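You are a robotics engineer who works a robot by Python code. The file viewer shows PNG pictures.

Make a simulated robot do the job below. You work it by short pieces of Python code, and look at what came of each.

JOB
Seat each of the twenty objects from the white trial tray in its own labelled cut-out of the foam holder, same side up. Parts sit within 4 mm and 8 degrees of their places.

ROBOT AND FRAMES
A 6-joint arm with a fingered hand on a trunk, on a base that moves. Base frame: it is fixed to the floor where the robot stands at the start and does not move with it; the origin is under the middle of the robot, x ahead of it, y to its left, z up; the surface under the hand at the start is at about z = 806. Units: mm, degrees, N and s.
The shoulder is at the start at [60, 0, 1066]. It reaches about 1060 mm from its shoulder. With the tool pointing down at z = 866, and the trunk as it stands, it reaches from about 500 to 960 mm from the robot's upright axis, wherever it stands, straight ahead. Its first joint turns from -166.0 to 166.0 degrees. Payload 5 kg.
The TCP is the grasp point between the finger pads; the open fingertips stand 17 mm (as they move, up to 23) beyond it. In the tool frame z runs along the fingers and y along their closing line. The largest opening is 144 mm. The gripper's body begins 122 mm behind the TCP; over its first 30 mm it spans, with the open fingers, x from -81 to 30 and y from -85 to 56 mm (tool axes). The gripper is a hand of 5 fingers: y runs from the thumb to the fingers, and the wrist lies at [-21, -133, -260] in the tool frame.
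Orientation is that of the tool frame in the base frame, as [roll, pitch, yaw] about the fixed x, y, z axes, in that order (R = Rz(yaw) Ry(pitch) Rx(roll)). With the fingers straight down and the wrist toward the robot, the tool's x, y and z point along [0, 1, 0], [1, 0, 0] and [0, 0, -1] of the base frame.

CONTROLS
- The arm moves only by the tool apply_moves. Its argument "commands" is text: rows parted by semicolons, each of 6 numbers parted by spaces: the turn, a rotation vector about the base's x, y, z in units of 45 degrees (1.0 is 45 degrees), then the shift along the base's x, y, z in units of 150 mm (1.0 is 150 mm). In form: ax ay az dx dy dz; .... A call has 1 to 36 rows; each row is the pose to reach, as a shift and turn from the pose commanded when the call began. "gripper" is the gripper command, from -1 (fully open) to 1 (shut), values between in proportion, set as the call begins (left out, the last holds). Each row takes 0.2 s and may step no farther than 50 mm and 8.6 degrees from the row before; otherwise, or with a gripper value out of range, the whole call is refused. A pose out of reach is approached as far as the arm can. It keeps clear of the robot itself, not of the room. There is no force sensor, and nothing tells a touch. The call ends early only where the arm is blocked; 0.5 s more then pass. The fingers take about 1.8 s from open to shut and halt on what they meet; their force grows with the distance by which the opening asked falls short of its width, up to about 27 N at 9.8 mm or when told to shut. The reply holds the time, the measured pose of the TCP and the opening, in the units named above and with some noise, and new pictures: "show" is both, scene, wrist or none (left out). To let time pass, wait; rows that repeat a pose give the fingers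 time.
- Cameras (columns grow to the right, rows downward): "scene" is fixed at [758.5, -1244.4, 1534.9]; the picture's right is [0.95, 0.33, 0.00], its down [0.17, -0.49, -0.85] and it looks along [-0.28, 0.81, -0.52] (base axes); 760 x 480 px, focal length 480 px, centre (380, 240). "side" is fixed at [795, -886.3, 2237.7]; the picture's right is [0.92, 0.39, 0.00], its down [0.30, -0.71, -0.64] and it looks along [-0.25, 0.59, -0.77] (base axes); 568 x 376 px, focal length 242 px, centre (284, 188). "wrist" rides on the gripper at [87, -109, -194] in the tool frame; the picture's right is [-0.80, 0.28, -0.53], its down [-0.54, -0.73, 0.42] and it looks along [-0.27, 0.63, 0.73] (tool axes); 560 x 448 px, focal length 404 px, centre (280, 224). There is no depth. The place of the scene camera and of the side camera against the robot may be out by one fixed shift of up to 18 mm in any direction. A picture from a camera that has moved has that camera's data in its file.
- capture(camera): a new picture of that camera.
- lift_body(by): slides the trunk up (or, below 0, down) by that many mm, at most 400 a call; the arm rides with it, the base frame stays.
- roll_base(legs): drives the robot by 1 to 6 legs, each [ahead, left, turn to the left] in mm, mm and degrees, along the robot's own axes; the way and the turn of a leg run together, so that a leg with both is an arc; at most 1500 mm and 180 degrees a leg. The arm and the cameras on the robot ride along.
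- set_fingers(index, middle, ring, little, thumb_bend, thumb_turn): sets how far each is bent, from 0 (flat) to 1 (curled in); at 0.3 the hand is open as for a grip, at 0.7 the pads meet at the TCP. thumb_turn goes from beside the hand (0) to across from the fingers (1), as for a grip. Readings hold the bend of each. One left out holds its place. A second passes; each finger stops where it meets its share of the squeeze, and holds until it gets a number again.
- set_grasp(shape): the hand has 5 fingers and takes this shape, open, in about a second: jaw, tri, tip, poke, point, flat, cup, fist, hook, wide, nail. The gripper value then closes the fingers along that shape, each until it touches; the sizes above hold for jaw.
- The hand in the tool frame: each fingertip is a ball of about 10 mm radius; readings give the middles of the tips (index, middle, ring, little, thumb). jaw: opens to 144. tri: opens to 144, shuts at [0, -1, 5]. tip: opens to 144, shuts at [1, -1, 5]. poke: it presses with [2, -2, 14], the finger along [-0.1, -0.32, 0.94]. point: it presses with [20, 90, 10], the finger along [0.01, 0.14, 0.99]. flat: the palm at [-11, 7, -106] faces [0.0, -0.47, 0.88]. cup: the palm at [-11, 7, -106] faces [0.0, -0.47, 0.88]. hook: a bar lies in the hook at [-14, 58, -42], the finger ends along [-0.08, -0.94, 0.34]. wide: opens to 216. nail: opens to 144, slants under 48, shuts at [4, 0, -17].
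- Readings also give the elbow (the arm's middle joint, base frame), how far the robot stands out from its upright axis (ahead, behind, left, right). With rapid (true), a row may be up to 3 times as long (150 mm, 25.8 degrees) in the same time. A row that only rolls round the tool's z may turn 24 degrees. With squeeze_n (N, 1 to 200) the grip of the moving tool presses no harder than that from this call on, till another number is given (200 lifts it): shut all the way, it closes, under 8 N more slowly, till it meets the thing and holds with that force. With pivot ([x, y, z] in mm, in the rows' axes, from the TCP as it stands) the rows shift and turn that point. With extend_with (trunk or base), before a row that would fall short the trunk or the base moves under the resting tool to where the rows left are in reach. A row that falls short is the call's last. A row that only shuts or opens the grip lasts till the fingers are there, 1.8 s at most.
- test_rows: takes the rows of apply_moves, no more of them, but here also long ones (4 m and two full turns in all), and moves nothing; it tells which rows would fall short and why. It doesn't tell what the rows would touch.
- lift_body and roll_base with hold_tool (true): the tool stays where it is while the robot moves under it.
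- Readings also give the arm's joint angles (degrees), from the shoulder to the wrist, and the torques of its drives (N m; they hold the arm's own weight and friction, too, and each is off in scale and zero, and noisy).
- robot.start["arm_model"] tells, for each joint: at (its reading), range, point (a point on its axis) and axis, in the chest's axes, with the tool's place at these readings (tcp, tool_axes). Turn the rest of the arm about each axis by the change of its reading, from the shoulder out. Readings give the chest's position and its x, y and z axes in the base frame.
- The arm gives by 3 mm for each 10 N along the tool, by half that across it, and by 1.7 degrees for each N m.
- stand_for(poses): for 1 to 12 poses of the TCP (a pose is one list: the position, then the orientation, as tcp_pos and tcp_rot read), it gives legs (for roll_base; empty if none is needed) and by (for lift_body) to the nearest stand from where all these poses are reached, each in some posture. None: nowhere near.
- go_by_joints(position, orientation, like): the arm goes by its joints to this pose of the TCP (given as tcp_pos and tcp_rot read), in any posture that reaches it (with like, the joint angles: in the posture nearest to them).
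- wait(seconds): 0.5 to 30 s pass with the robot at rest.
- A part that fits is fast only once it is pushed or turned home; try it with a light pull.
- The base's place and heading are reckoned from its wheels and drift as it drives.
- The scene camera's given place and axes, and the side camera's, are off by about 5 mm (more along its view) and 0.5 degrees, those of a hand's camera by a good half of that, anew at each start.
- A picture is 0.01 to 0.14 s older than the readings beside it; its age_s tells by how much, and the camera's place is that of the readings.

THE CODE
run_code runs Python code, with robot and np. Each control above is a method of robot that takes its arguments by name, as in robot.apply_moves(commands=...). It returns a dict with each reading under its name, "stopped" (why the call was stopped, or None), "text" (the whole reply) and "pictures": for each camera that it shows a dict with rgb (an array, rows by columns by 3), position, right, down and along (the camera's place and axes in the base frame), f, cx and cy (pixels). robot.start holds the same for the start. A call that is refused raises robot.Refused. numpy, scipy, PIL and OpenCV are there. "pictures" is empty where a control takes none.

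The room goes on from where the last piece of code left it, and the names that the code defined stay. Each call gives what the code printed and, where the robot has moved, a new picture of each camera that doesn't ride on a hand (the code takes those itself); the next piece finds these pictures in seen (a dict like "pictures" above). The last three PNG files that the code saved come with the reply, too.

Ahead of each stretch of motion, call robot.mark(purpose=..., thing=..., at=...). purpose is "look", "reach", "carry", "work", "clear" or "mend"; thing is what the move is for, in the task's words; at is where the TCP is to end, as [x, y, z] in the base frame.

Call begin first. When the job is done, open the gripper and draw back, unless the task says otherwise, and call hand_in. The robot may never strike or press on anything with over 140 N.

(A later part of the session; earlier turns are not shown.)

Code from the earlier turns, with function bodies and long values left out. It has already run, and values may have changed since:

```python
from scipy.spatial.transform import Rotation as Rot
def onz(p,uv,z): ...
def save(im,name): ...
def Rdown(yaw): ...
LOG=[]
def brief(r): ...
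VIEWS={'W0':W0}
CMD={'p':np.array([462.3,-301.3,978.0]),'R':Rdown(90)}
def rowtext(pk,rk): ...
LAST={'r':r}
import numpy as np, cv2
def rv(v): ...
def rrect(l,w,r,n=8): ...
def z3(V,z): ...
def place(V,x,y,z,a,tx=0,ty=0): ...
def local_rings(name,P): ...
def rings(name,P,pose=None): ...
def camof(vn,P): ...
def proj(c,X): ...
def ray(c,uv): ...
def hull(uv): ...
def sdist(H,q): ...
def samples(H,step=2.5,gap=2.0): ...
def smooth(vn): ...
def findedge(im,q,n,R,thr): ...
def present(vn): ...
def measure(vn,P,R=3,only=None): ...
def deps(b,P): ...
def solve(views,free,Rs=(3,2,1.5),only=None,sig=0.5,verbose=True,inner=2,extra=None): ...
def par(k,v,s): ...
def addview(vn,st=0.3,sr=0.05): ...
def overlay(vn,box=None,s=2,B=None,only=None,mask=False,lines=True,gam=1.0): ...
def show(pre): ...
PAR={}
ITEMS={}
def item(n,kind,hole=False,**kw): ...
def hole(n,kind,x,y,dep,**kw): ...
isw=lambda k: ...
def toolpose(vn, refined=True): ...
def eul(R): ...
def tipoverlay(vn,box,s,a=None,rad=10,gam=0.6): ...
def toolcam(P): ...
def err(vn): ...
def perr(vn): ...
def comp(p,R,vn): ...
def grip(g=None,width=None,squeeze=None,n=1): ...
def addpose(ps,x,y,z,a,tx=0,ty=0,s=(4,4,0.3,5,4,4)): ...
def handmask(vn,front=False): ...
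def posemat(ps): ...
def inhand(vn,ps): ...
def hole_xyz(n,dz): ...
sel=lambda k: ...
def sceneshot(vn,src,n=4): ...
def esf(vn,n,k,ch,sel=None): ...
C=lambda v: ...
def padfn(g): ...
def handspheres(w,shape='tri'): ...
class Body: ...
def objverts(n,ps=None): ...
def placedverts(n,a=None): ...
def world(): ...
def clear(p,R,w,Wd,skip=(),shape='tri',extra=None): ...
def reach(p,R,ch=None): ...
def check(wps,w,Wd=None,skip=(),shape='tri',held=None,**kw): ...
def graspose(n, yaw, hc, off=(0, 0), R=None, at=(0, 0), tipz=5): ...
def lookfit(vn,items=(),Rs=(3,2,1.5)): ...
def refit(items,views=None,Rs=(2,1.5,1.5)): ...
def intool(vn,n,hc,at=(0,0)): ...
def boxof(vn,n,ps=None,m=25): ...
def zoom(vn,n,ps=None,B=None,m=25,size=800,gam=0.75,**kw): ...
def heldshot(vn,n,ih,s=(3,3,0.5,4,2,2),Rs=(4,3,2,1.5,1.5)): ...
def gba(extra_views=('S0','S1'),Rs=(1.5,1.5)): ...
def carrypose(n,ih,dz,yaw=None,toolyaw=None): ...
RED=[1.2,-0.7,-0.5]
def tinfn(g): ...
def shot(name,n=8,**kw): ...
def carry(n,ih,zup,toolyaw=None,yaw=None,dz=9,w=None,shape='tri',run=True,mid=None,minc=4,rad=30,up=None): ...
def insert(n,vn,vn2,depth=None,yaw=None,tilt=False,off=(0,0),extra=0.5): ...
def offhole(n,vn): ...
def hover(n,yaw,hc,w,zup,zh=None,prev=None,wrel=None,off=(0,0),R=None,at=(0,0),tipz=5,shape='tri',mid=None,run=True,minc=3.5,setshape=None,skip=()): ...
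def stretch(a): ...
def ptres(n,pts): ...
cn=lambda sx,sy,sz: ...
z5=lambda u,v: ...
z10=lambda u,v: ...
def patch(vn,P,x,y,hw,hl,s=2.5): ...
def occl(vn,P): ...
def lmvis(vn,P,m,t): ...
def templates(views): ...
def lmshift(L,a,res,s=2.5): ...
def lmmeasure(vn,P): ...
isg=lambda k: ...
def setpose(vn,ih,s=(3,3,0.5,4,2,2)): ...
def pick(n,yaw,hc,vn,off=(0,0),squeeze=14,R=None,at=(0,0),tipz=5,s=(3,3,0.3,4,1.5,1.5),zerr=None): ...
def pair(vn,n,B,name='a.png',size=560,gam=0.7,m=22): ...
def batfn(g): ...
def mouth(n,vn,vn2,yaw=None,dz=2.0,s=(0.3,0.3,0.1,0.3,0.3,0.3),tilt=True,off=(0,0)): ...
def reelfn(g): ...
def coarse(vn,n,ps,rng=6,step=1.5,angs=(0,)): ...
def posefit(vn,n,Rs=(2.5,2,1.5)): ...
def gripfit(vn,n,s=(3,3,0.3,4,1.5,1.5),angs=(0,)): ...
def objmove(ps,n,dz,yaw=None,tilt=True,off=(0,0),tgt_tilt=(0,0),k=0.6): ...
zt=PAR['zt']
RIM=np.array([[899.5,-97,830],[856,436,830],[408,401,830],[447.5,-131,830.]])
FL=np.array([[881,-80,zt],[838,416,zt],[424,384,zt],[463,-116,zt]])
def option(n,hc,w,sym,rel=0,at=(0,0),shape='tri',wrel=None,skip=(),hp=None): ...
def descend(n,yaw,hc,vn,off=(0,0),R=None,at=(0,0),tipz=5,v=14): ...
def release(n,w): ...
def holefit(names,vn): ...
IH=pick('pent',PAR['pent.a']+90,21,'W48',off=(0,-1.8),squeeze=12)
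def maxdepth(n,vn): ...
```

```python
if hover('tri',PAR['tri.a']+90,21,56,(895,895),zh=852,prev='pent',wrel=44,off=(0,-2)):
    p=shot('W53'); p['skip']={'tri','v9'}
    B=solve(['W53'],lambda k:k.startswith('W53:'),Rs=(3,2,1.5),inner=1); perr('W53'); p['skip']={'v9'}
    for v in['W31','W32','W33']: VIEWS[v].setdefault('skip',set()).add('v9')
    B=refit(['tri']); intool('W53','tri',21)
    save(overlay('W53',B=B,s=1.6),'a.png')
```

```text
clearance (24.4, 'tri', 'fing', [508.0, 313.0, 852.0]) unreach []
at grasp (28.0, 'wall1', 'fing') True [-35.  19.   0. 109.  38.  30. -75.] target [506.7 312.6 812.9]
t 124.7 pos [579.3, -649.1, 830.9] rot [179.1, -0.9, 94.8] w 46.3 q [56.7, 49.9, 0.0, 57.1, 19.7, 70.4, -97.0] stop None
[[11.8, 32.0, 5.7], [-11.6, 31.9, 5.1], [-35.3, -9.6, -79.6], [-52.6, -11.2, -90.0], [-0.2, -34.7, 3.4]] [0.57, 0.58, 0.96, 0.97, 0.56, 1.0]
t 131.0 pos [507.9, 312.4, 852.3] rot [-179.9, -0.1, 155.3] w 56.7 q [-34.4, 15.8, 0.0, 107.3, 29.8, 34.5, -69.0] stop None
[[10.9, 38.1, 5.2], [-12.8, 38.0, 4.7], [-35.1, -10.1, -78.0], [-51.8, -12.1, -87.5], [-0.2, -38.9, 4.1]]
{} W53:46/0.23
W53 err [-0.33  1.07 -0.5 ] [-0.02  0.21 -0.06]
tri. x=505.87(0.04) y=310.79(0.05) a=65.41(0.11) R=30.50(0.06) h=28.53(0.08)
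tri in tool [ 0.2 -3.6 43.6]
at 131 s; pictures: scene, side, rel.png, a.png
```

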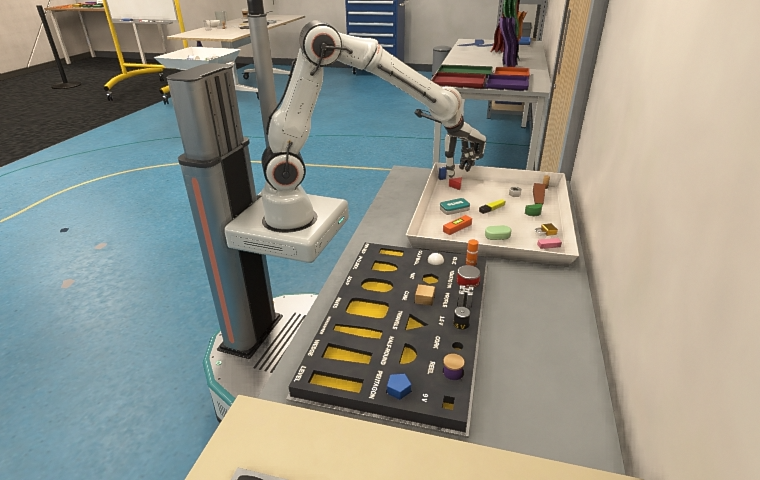

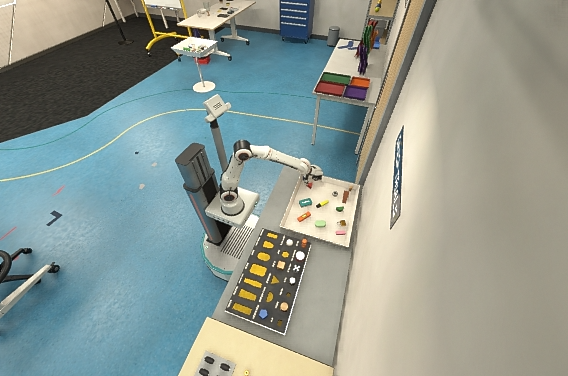

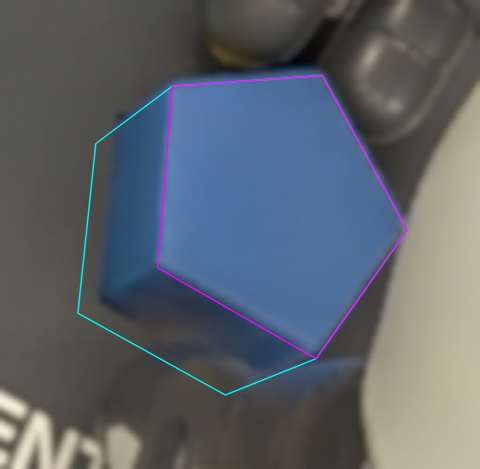

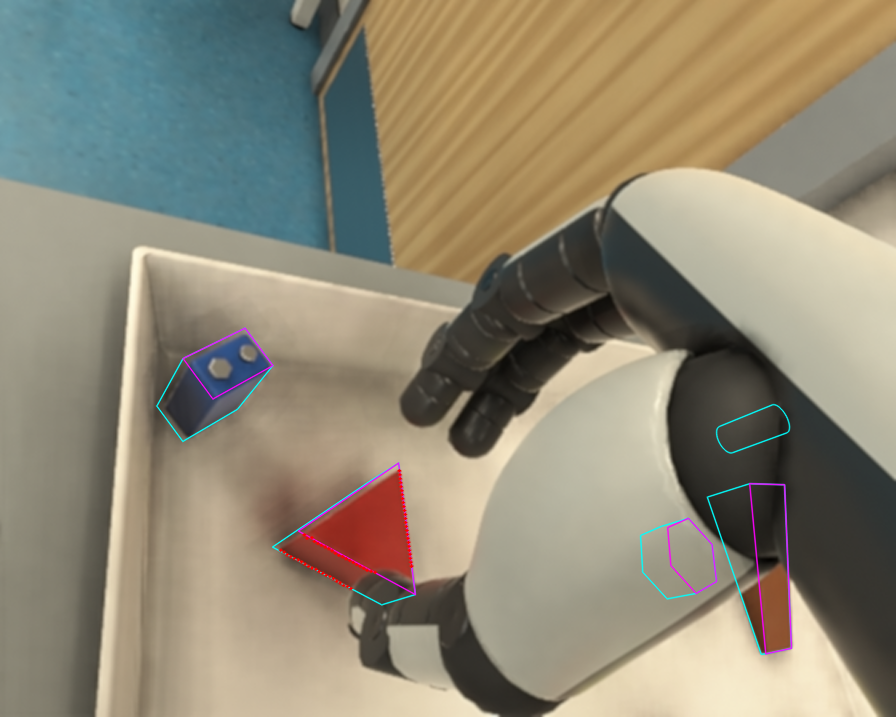

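```python
ITEMS['tri']['opt']={'sil':dict(vec=RED,lo=0.3),'top':dict(vec=RED,hi=0.3)}
par('tri.R',28.5,3);par('tri.x',507.3,5);par('tri.y',309.6,5)
for v in['W31','W32','W33','W53']: VIEWS[v]['skip']-={'v9'}
BLUE=[-1,0,1]
def v9fn(g):
    V=rrect(g('l'),g('w'),2,4); return {'sil':np.vstack([z3(V,0),z3(V,g('h'))]),'top':z3(V,g('h'))}
ITEMS['v9']['fn']=v9fn; ITEMS['v9']['opt']={'sil':dict(vec=[-1.2,-0.3,0.6]),'top':dict(vec=BLUE,lo=0.2)}
par('v9.x',442.7,4);par('v9.y',362,4);par('v9.l',16.5,1);par('v9.w',25.5,1)
B=solve(['W31','W32','W33','W53'],lambda k:k.split('.')[0] in('tri','v9'),only=['tri','v9'],Rs=(4,3,2,1.5),inner=1); show('tri.');show('v9.')
save(zoom('W53','tri',None,B,size=450),'a.png');save(zoom('W53','v9',None,B,size=450),'b.png');save(zoom('W32','tri',None,B,size=450),'c.png')
intool('W53','tri',21)
print('rim inner corner',onz(C('W53'),(146/1.6,253/1.6),830),'outer',onz(C('W53'),(135/1.6,246/1.6),830),'near inner',onz(C('W53'),(110/1.6,700/1.6),830),'left inner',onz(C('W53'),(440/1.6,310/1.6),830),'floor corner',onz(C('W53'),(163/1.6,358/1.6),PAR['zt']),onz(C('W53'),(150/1.6,650/1.6),PAR['zt']))
```

```text
{} W31:146/0.20 W32:163/0.28 W33:162/0.21 W53:169/0.23
tri. x=506.82(0.36) y=309.59(0.05) a=65.32(0.12) R=29.27(0.36) h=28.16(0.84)
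v9. x=443.34(0.06) y=363.07(0.09) a=-49.06(0.21) l=16.25(0.09) w=25.60(0.14) h=42.07(0.25)
tri in tool [-1.1 -4.2 43.6]
rim inner corner [409.27874388 401.4617056  830.        ] outer [405.35527652 403.27697351 830.        ] near inner [418.76949091 256.68095661 830.        ] left inner [535.97538989 410.5551452  830.        ] floor corner [425.76915378 382.36116886 786.88021448] [434.63006091 271.88117934 786.88021448]
at 131 s; pictures: a.png, b.png, c.png
```

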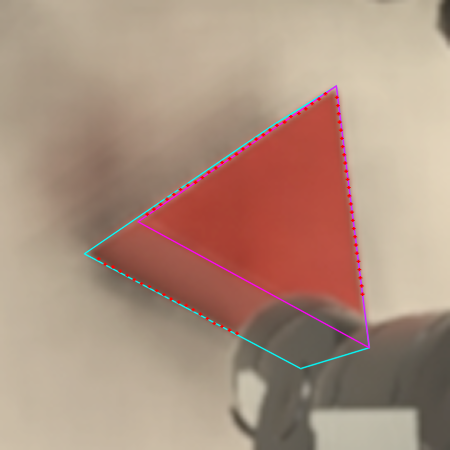

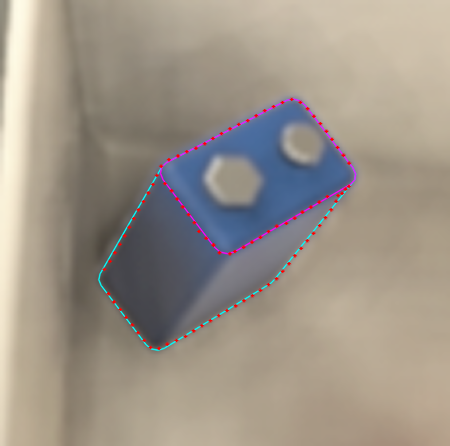

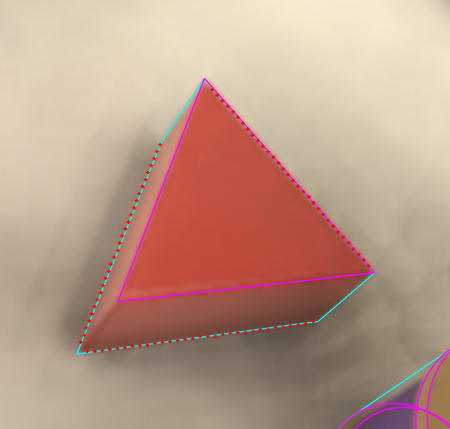

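```python
RIM[2]=[409,401.5,830]; FL[2]=[425.7,382.5,zt]
WALLS={'wall%d'%i:Body(np.array([RIM[i],RIM[(i+1)%4],FL[i],FL[(i+1)%4],RIM[i]-[0,0,2],RIM[(i+1)%4]-[0,0,2]])) for i in range(4)}
IH=pick('tri',PAR['tri.a']+90,21,'W53',off=(-0.2,-3),squeeze=10)
```

```text
t 132.4 pos [507.1, 311.8, 812.9] rot [-179.9, -0.1, 155.3] w 56.7 q [-34.4, 18.9, 0.0, 109.3, 37.3, 30.1, -75.1] stop None
{} W54:182/0.17
W54 err [-1.37 -0.83  0.58] [-0.15  0.2  -0.04]
tri in tool [-0.2 -1.8  5.5]
t 134.1 pos [507.1, 311.8, 813.1] rot [-179.9, -0.1, 155.3] w 25.4 q [-34.4, 18.9, 0.0, 109.3, 37.3, 30.1, -75.1] stop None
[[12.8, 15.1, 6.2], [-12.0, 21.6, 6.0], [-35.1, -10.1, -78.0], [-51.8, -12.1, -87.5], [-0.8, -31.7, 4.1]] [0.66, 0.63, 0.95, 0.96, 0.59, 1.0]
W55 err [-1.55 -0.42  0.52] [-0.14  0.19 -0.01]
coarse [864.   -1.5  -4.5   0. ]
{} W55:68/0.27
pW55. x=505.72(0.50) y=303.88(0.23) z=786.94(0.29) a=63.51(0.41) tx=-0.75(0.60) ty=-0.57(1.35)
tri. x=506.82(0.36) y=309.59(0.05) a=65.32(0.12) R=29.27(0.36) h=28.16(0.84)
in hand [-2.   -7.66 26.39]
at 134 s; pictures: scene, side, grip.png
```

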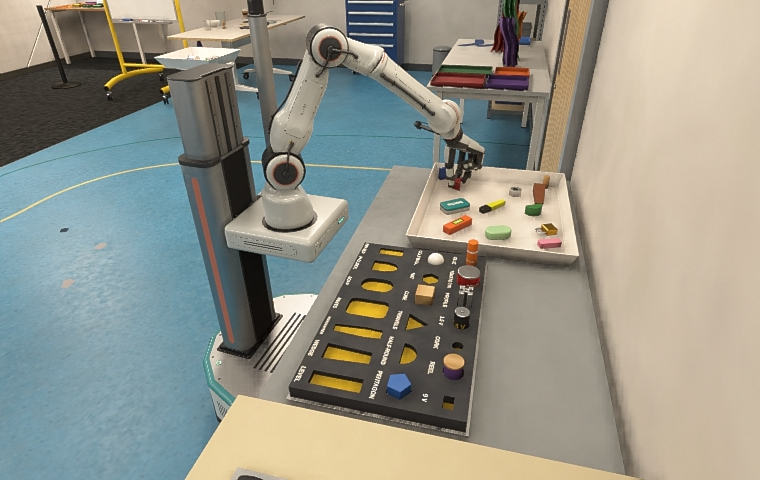

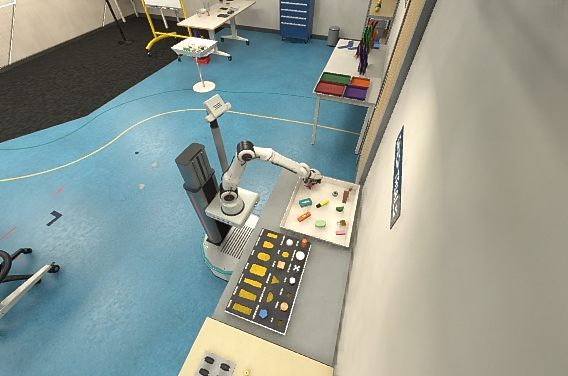

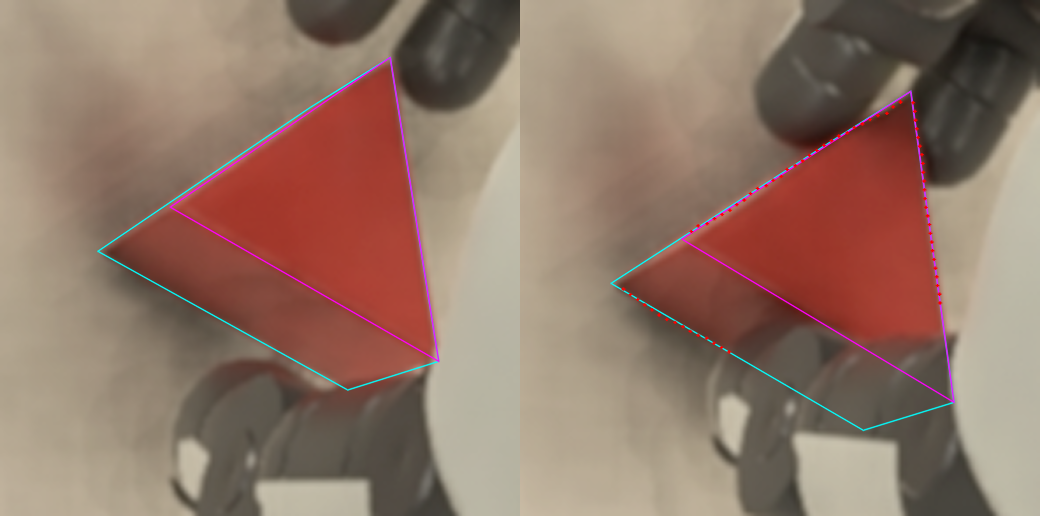

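```python
if carry('tri',IH,(885,905),yaw=PAR['phi'],dz=7,w=36):
    B=heldshot('W56','tri',IH,s=(2,2,0.3,3,1,1)); templates(['W56']); holefit(['h_tri','h_cube'],'W56'); save(overlay('W56',B=B,s=1.6),'c.png'); pair('W56','tri',B)
```

```text
clearance (21.8, 'bat', 'fing', [568.0, -460.0, 849.0]) unreach []
tool [ 568. -460.  849.] [179.76  -0.95  96.09]
t 139.8 pos [567.7, -459.7, 848.6] rot [179.7, -0.8, 96.0] w 24.2 q [46.7, 23.2, 0.0, 97.6, 30.7, 51.7, -94.6] stop None
[[13.2, 16.0, 6.3], [-12.1, 20.1, 5.2], [-35.3, -6.5, -92.7], [-52.0, -7.1, -100.0], [-0.3, -29.2, 4.7]]
{'W56': (3, 0.33)} W56:114/0.41
W56 err [-0.86 -0.87 -0.92] [-0.12 -0.1  -0.07]
pW56. x=562.03(0.27) y=-464.44(0.37) z=822.08(0.29) a=5.49(0.30) tx=-1.84(0.76) ty=1.55(0.78)
moved in hand [ 2.2  -1.13  0.27  1.31 -1.72  1.63] off hole [ 2.57 -1.72  6.47]
h_tri. x=559.73(0.20) y=-462.68(0.28) dep=10.95(0.62) R=32.63(0.35)
h_cube. x=560.37(0.06) y=-374.91(0.07) dep=14.32(0.20) l=42.60(0.10)
W56 err [-0.87 -0.82 -0.81] [-0.15 -0.08 -0.08]
off hole [ 2.28 -1.73  6.58] yaw 1.19
at 140 s; pictures: scene, side, c.png, a.png
```

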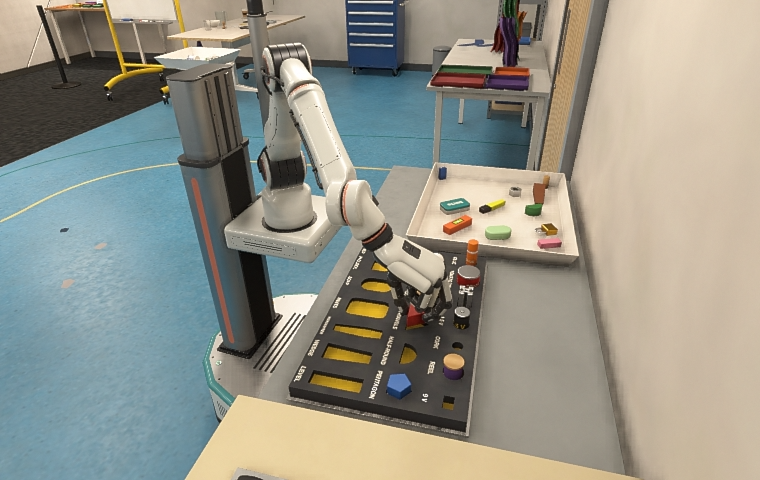

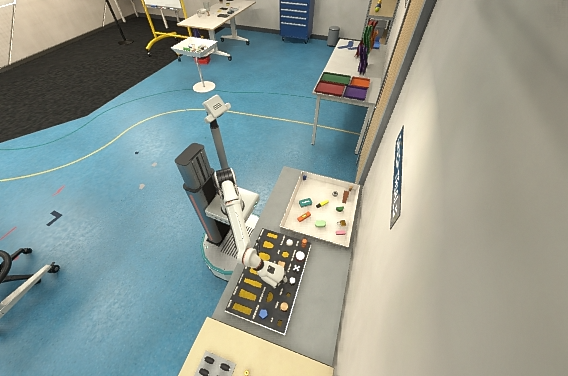

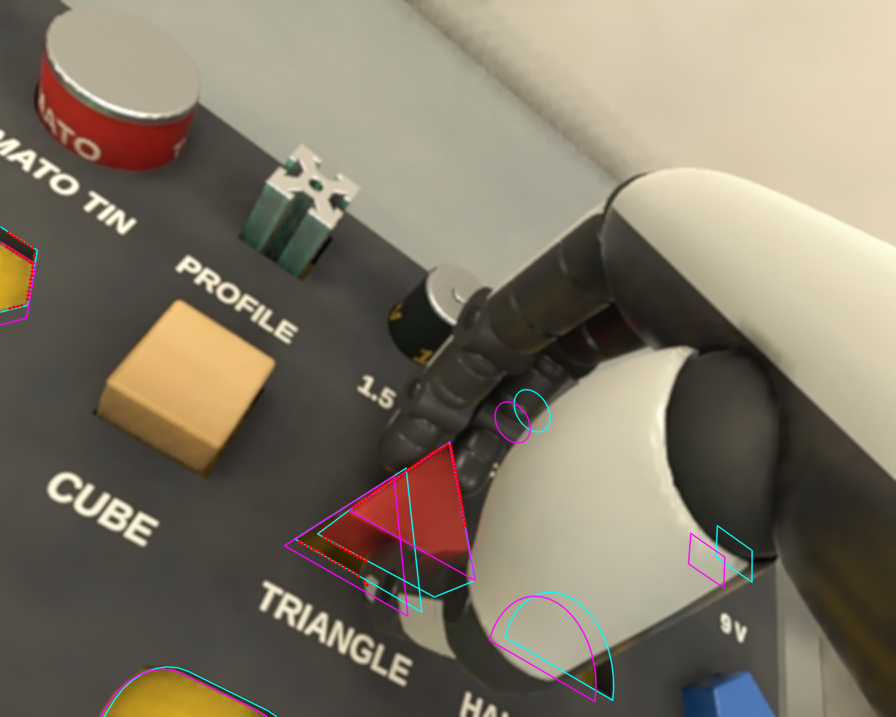

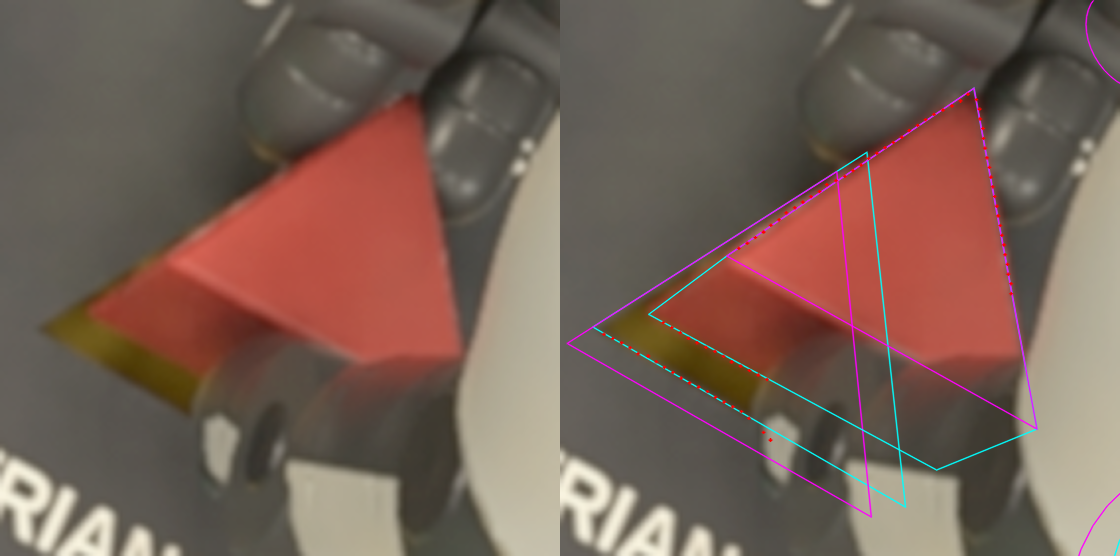

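```python
B=mouth('tri','W56','W57',yaw=PAR['phi']); pair('W57','tri',B)
if np.linalg.norm(offhole('tri','W57')[:2])<1.5: insert('tri','W57','W58',depth=maxdepth('tri','W57'))
```

```text
t 140.7 pos [563.6, -460.4, 844.5] rot [178.0, -2.6, 94.9] w 24.2 q [47.9, 23.3, 0.0, 98.9, 34.5, 52.0, -97.1] stop None
{'W57': (2, 0.17)} W57:112/0.25
W57 err [-1.49  0.89 -1.19] [ 0.14 -0.07 -0.17]
pW57. x=559.26(0.15) y=-461.22(0.14) z=816.87(0.10) a=4.22(0.21) tx=0.15(0.27) ty=0.10(0.28)
moved in hand [-0.02 -0.03  0.02  0.03 -0.13  0.1 ] off hole [-0.46  1.46  1.25]
at 141 s; pictures: scene, side, a.png
```

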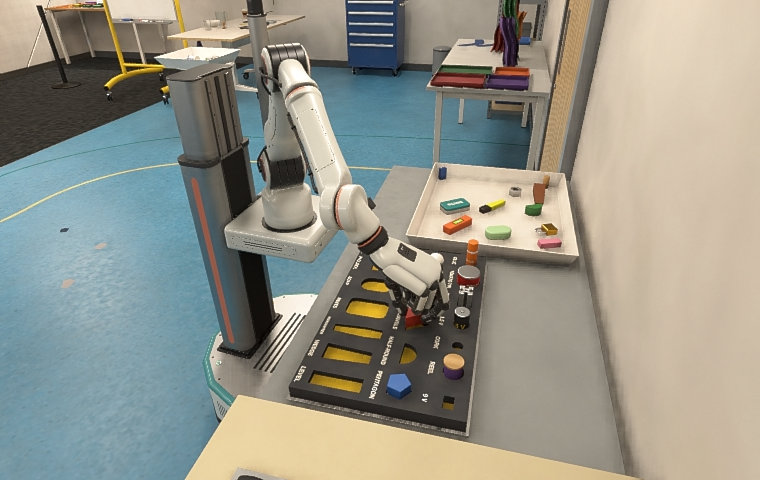

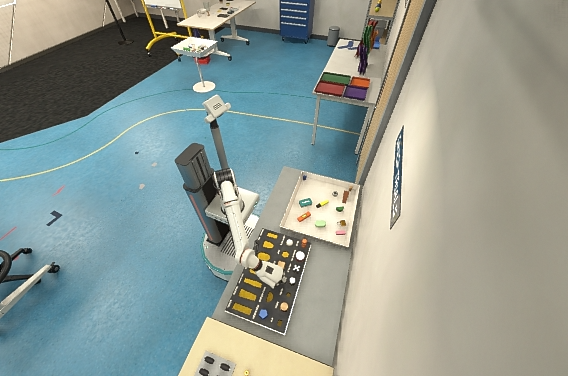

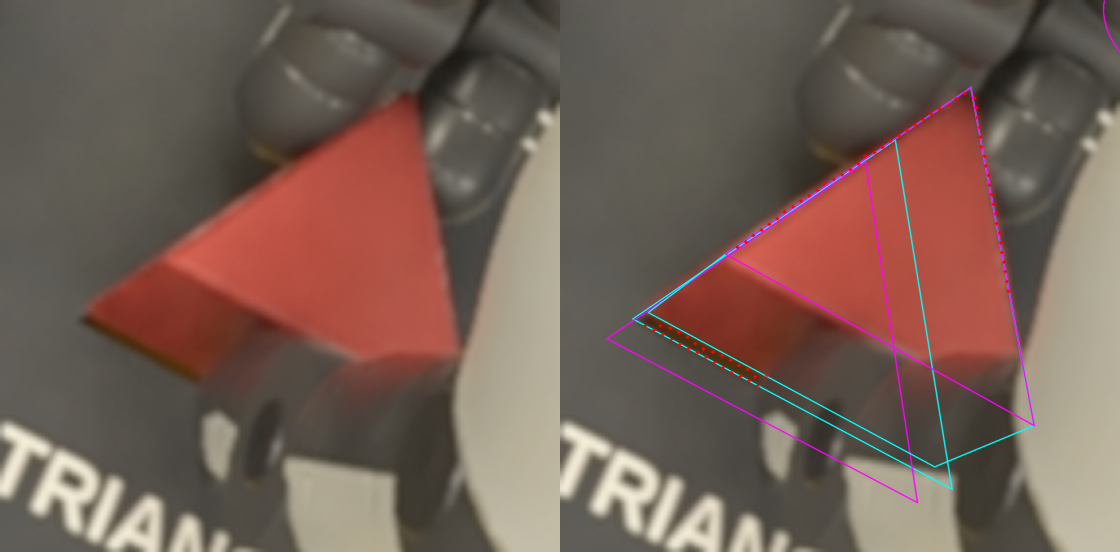

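```python
def gorows(poses,**a):
    pk=np.array([p for p,R in poses]); rk=Rot.from_matrix(np.array([R for p,R in poses]))
    r=robot.apply_moves(commands=rowtext(pk,rk),**a); LAST['r']=r; CMD['p']=pk[-1].copy(); CMD['R']=poses[-1][1]; LOG.append((dict(CMD),r))
    if r['stopped']: print('STOPPED',r['text'])
    brief(r); return r
def insert(n,vn,vn2,depth=None,yaw=None,tilt=False,off=(0,0),extra=0.):
    ps='p'+vn; ih=inhand(vn,ps); d=(PAR['h_'+n+'.dep']+extra) if depth is None else depth; z=posemat(ps)[0][2]-PAR['zh']
    t0=LAST['r']['joint torques']
    zs=[z] if z<3 else [max(z-3,2.5),2.0]
    st=2.0
    while zs[-1]>-d+0.01: zs.append(max(zs[-1]-st,-d)); st=min(st+1.5,6.5)
    r=gorows([objmove(ps,n,zz,yaw,tilt,off) for zz in zs])
    print(r['fingertips'],np.round(np.array(r['joint torques'])-t0,1))
    p=shot(vn2,held=n); p['skip']={n,'h_'+n}; p['placed']|={n}; setpose(vn2,ih); p['posed']=[(n,'p'+vn2)]
    solve([vn2],lambda k:k.startswith(vn2+':'),Rs=(2,1.5),inner=1,verbose=False); perr(vn2)
    setpose(vn2,ih); print('if unslipped, base at',np.round(offhole(n,vn2),2))
    b=boxof(vn2,n,'p'+vn2,22); s=520/max(b[2]-b[0],b[3]-b[1])
    save(np.hstack([overlay(vn,b,s,gam=0.7,lines=False),overlay(vn2,b,s,gam=0.7)]),'ins.png')
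insert('tri','W57','W58',depth=maxdepth('tri','W57'),off=(0,-0.4))
```

```text
t 141.8 pos [563.9, -460.4, 832.0] rot [178.0, -2.7, 94.9] w 24.2 q [48.0, 24.4, 0.0, 99.2, 35.8, 51.1, -98.2] stop None
[[13.2, 16.0, 6.3], [-12.4, 20.2, 5.2], [-35.3, -6.5, -92.7], [-52.0, -7.1, -100.0], [-0.3, -29.2, 4.7]] [-0.3  0.2  0.1  0.4  0.  -0.  -0. ]
W58 err [-1.89  0.44  1.04] [ 0.08  0.   -0.22]
if unslipped, base at [-0.62 -0.16 -8.77]
at 142 s; pictures: scene, side, ins.png
```

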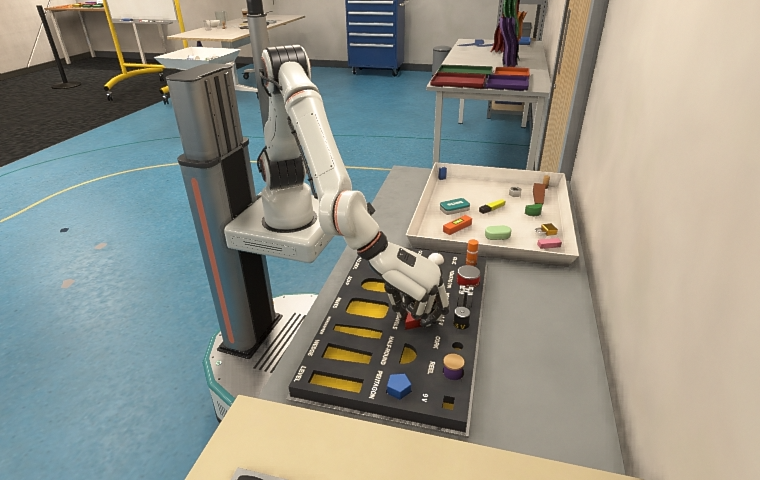

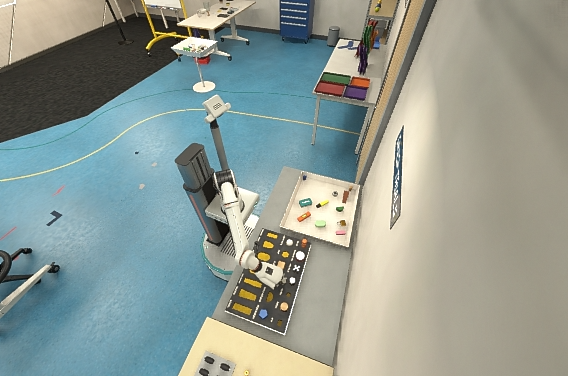

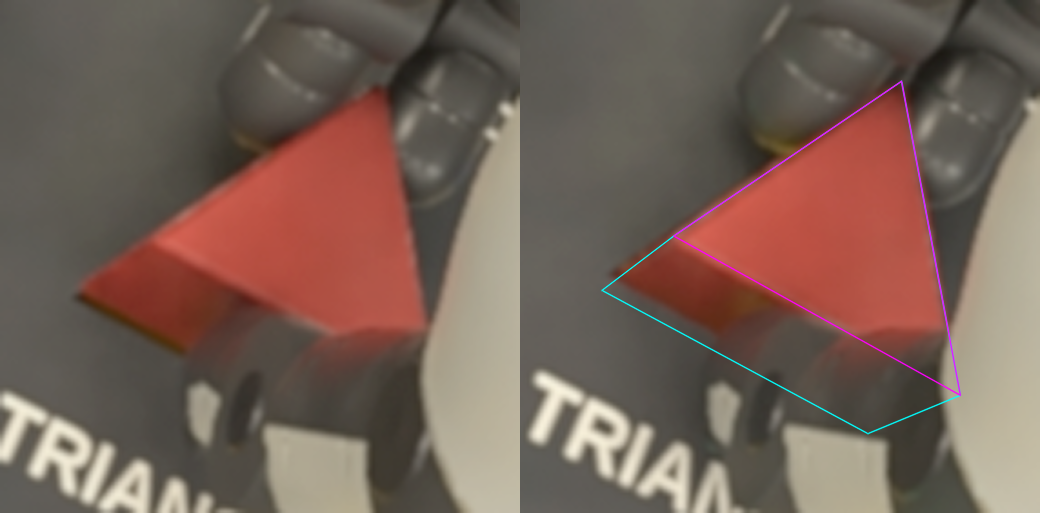

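```python
ITEMS['half']['vec']=[-1,0.6,-0.4]
if hover('half',PAR['half.a']+90,21,44,(905,900),zh=852,prev='tri',wrel=45,off=(0,-1),mid=[([660,-190,918],Rdown(65),80)]):
    B=lookfit('W59'); B=refit(['half','wedge','padlock','eraser']); intool('W59','half',21)
    save(overlay('W59',B=B,s=1.6),'a.png')
```

```text
clearance (15.4, 'bat', 'fing', [566.0, -461.0, 832.0]) unreach []
at grasp (37.7, 'padlock', 'fing') True [-31.  62.   0.  39. -67.  98.  67.] target [780.2 181.4 812.9]
t 143.3 pos [563.9, -460.3, 832.1] rot [178.0, -2.6, 94.9] w 46.0 q [48.0, 24.3, 0.0, 99.2, 35.8, 51.1, -98.3] stop None
[[12.8, 33.0, 5.4], [-13.1, 32.6, 5.0], [-34.8, -9.0, -80.1], [-52.9, -11.1, -89.9], [0.1, -34.2, 4.3]] [0.57, 0.58, 0.96, 0.97, 0.57, 1.0]
t 148.7 pos [780.2, 180.8, 853.2] rot [180.0, 0.3, 31.2] w 45.7 q [-31.2, 60.5, 0.0, 35.2, -69.4, 103.4, 60.9] stop None
[[13.1, 31.5, 5.5], [-13.1, 32.6, 5.0], [-35.2, -10.2, -78.7], [-51.9, -13.1, -87.5], [0.1, -34.2, 4.3]]
{} W59:226/0.34
W59 err [-0.81 -1.79  0.37] [-0.27  0.25  0.  ]
half. x=779.71(0.05) y=182.36(0.04) a=-58.44(0.12) w=54.59(0.12) l=26.71(0.06) h=27.50(0.06)
wedge. x=786.90(0.03) y=305.02(0.03) a=-86.02(0.06) l=95.29(0.06) w=39.25(0.10) w2=27.67(0.10) h=31.55(0.08) h2=3.35(0.10)
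padlock. x=814.34(0.10) y=73.25(0.07) a=210.64(0.18) l=33.00(0.20) w=38.76(0.07) h=18.08(0.08)
eraser. x=830.20(0.07) y=1.38(0.04) a=25.19(0.10) l=61.67(0.12) w=23.52(0.07) h=15.84(0.05)
half in tool [ 0.7 -2.6 44.5]
at 149 s; pictures: scene, side, rel.png, a.png
```

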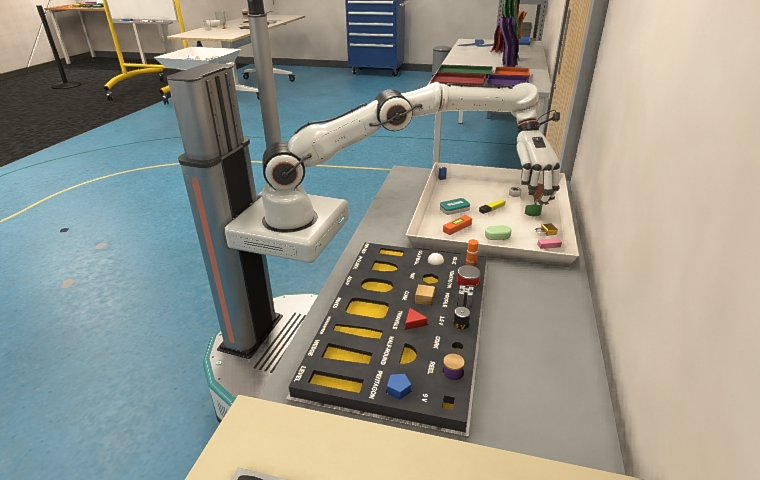

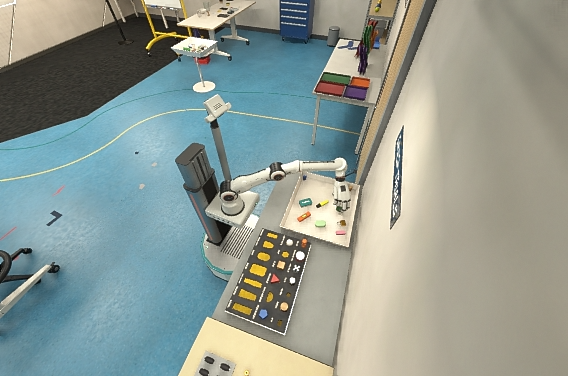

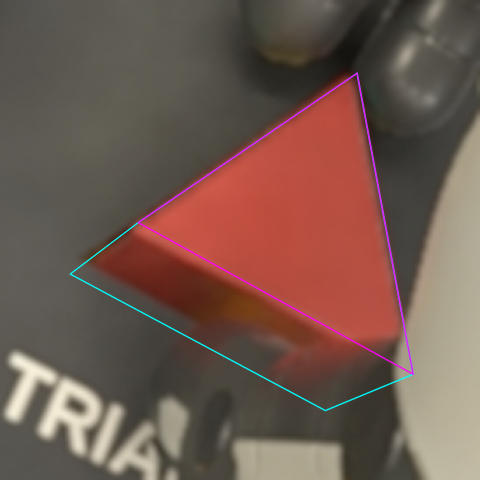

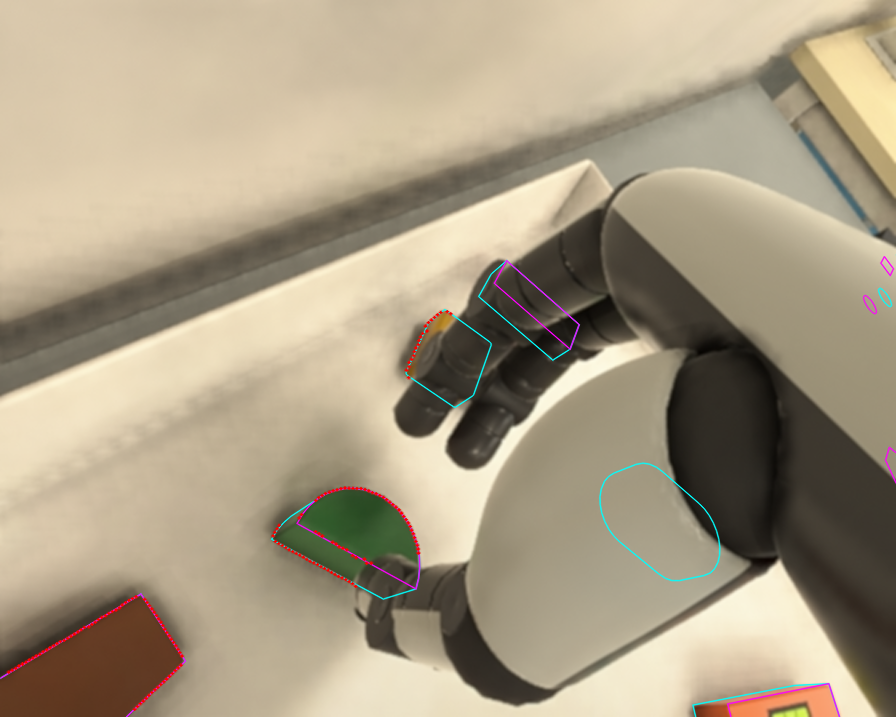

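```python
IH=pick('half',PAR['half.a']+90,21,'W59',off=(-0.2,-1),squeeze=12)
if IH is not None and LAST['r']['width']>15 and carry('half',IH,(880,900),yaw=PAR['phi'],dz=7,w=32,mid=[([640,-190,925],Rdown(68),90)]):
    B=heldshot('W62','half',IH,s=(2,2,0.3,3,1,1)); templates(['W62']); holefit(['h_half'],'W62'); pair('W62','half',B)
```

```text
t 149.8 pos [780.4, 181.2, 812.9] rot [180.0, 0.4, 31.3] w 45.7 q [-31.3, 61.4, 0.0, 39.0, -67.4, 98.3, 66.1] stop None
{} W60:153/0.61
W60 err [-1.03  0.42 -0.55] [-0.06  0.51  0.04]
half in tool [-0.9  0.1  4. ]
t 151.3 pos [780.5, 181.3, 813.4] rot [-180.0, 0.3, 31.3] w 22.3 q [-31.3, 61.4, 0.0, 39.0, -67.4, 98.3, 66.2] stop None
[[12.3, 19.0, 5.4], [-12.5, 18.3, 6.3], [-35.2, -10.2, -78.7], [-51.9, -13.1, -87.5], [0.6, -24.7, 3.7]] [0.65, 0.65, 0.95, 0.96, 0.62, 1.0]
W61 err [-0.86 -2.02 -0.68] [-0.26  0.41 -0.22]
coarse [714.    0.    1.5   0. ]
{} W61:54/0.27
pW61. x=779.36(0.33) y=183.47(0.26) z=786.97(0.29) a=-58.00(0.65) tx=-0.03(0.52) ty=0.09(0.52)
half. x=779.71(0.05) y=182.36(0.04) a=-58.44(0.12) w=54.59(0.12) l=26.71(0.06) h=27.50(0.06)
in hand [ 0.72 -3.19 24.78]
clearance (13.5, 'glue', 'obj', [653.0, -161.0, 920.0]) unreach []
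tool [ 578. -558.  847.] [179.97   0.39  93.63]
t 157.1 pos [577.4, -558.4, 848.6] rot [-179.9, 0.5, 93.1] w 18.7 q [51.5, 33.9, 0.0, 81.1, 25.1, 57.1, -93.1] stop None
[[12.3, 19.0, 5.4], [-12.5, 18.3, 6.3], [-35.2, -5.3, -92.6], [-51.7, -6.5, -100.6], [0.8, -23.7, 3.7]]
{'W62': (2, 0.04)} W62:114/0.17
W62 err [-2.38  0.86  0.66] [-0.06 -0.   -0.37]
pW62. x=574.36(0.34) y=-556.70(0.31) z=823.30(0.30) a=6.84(0.69) tx=0.34(0.58) ty=0.15(0.45)
moved in hand [1.55 0.11 0.03 2.93 0.39 0.15] off hole [0.48 1.27 7.69]
h_half. x=573.93(0.03) y=-557.98(0.03) dep=10.98(0.08) w=59.12(0.08) l=30.64(0.06)
W62 err [-2.39  0.87  0.68] [-0.06 -0.   -0.37]
off hole [0.42 1.28 7.71] yaw 2.56
at 157 s; pictures: scene, side, grip.png, a.png
```

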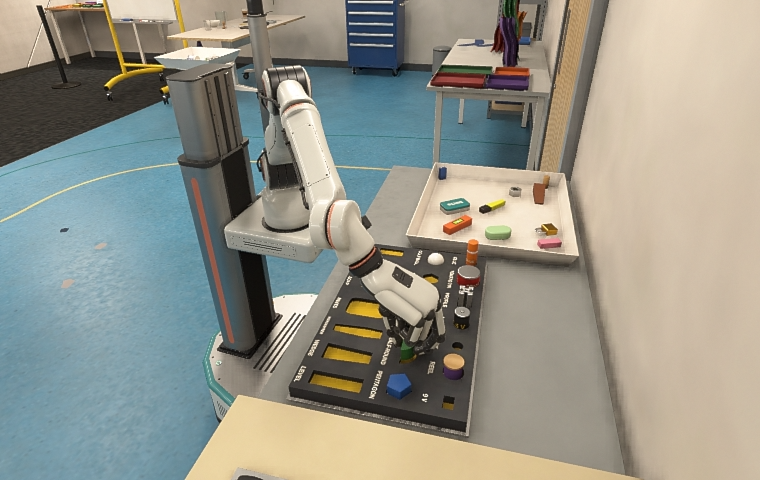

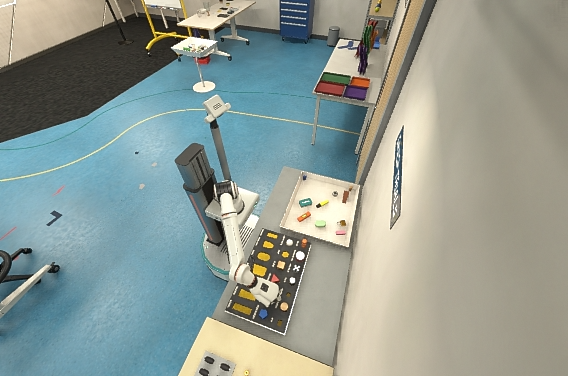

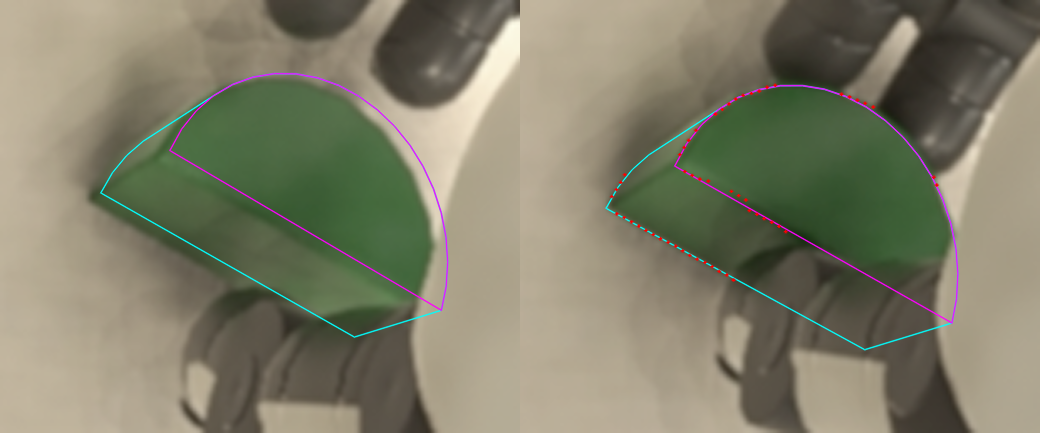

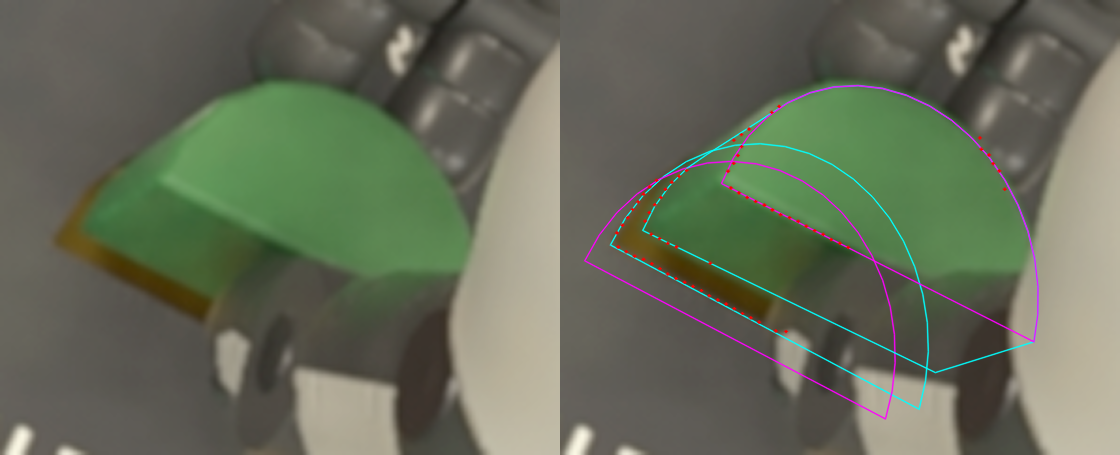

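```python
ITEMS['half']['vec']=[-0.8,1.3,-0.5]
B=refit(['half'])
addpose('pW61',PAR['half.x'],PAR['half.y']+1.5,PAR['zt'],PAR['half.a'],0,0,(3,3,0.3,4,1,1)); posefit('W61','half'); IH=inhand('W61','pW61')
setpose('W62',IH,(2,2,0.3,3,1.5,1.5)); B=posefit('W62','half',Rs=(4,3,2,1.5)); pair('W62','half',B); print(offhole('half','W62'),PAR['pW62.a']-PAR['phi'])
```

```text
half. x=779.76(0.06) y=182.55(0.06) a=-58.39(0.18) w=54.11(0.16) l=25.91(0.09) h=27.24(0.07)
{} W61:70/0.59
pW61. x=780.03(0.43) y=183.19(0.34) z=786.92(0.30) a=-55.76(0.84) tx=0.01(0.61) ty=0.38(0.65)
{} W62:80/0.39
pW62. x=574.59(0.27) y=-555.20(0.25) z=823.38(0.29) a=10.93(0.62) tx=0.41(0.58) ty=1.05(0.47)
[0.66736793 2.78521448 7.76415466] 6.646236100588653
at 157 s; pictures: a.png
```

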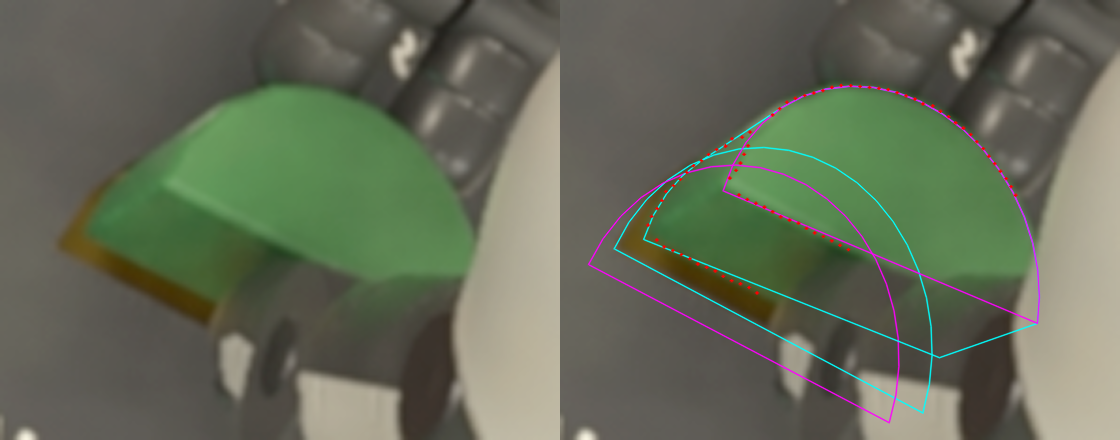

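```python
ITEMS['half'].pop('vec'); VIEWS['W60']['skip']={'half'}
B=refit(['half'])
addpose('pW61',PAR['half.x'],PAR['half.y']+1.5,PAR['zt'],PAR['half.a'],0,0,(3,3,0.3,4,1,1)); posefit('W61','half'); IH=inhand('W61','pW61')
setpose('W62',IH,(2,2,0.3,3,1.5,1.5)); PAR['pW62.x']+=1.5; PAR['pW62.y']+=1; PAR['pW62.a']=8
B=posefit('W62','half',Rs=(2.5,2,1.5,1.5)); print(offhole('half','W62'),PAR['pW62.a']-PAR['phi'])
b=(190,270,320,360)
save(np.vstack([stretch(overlay('W62',b,7,lines=False)),overlay('W62',b,7,B=B,gam=0.7)]),'a.png')
```

```text
half. x=779.74(0.04) y=182.37(0.04) a=-58.39(0.12) w=54.72(0.12) l=26.85(0.06) h=27.52(0.06)
{} W61:80/0.33
pW61. x=779.70(0.22) y=183.54(0.22) z=787.06(0.29) a=-57.46(0.50) tx=0.27(0.45) ty=-0.21(0.38)
{} W62:81/0.23
pW62. x=573.80(0.22) y=-555.92(0.23) z=823.51(0.29) a=7.60(0.53) tx=-0.40(0.57) ty=1.27(0.34)
[-0.12659706  2.06067209  7.8947036 ] 3.320861396642443
at 157 s; pictures: a.png
```

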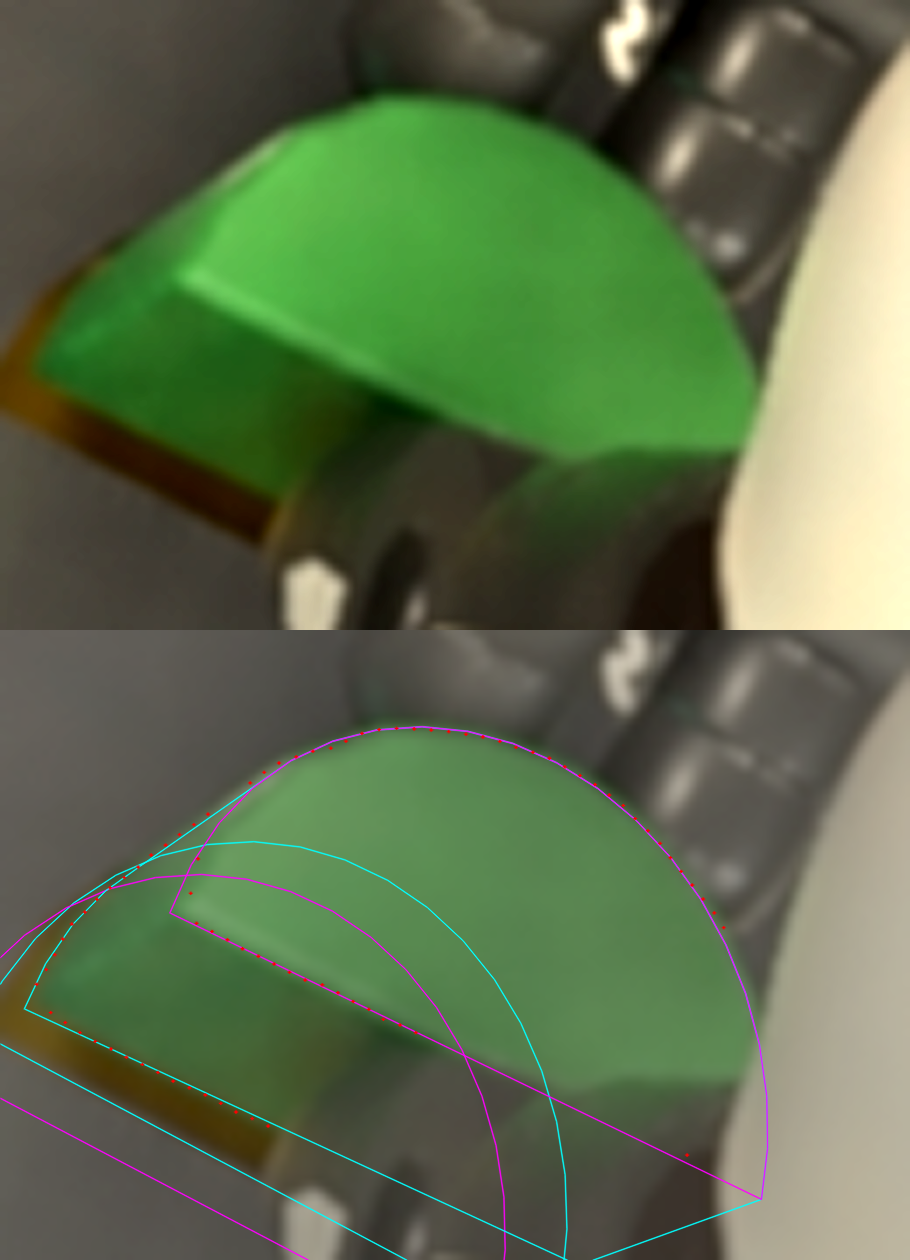

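```python
B=mouth('half','W62','W63',yaw=PAR['phi']+0.3,tilt=False); pair('W63','half',B)
if np.linalg.norm(offhole('half','W63')[:2])<1.8: insert('half','W63','W64',depth=maxdepth('half','W63'))
```

```text
t 157.9 pos [576.5, -559.3, 842.5] rot [-179.9, 0.4, 90.7] w 19.3 q [51.4, 33.5, 0.0, 82.5, 26.0, 54.4, -90.7] stop None
{'W63': (4, 0.06)} W63:128/0.22
W63 err [-2.36  1.39  0.04] [0.09 0.05 0.1 ]
pW63. x=573.14(0.12) y=-556.94(0.14) z=817.41(0.10) a=5.18(0.24) tx=-0.30(0.25) ty=1.17(0.21)
moved in hand [-0.01 -0.09  0.01  0.13 -0.1  -0.16] off hole [-0.79  1.04  1.79]
t 159.1 pos [577.4, -560.0, 831.3] rot [-179.9, 0.4, 90.7] w 19.1 q [51.3, 34.2, 0.0, 82.9, 26.9, 53.3, -91.3] stop None
[[12.3, 19.0, 5.4], [-13.0, 18.0, 6.8], [-35.2, -5.3, -92.6], [-51.7, -6.5, -100.6], [0.8, -23.7, 3.7]] [-0.2  1.3  0.  -0.1 -0.1  0.1  0. ]
W64 err [-2.03  1.55  0.18] [0.03 0.07 0.13]
if unslipped, base at [-0.37  1.15 -8.78]
at 159 s; pictures: scene, side, a.png, ins.png
```

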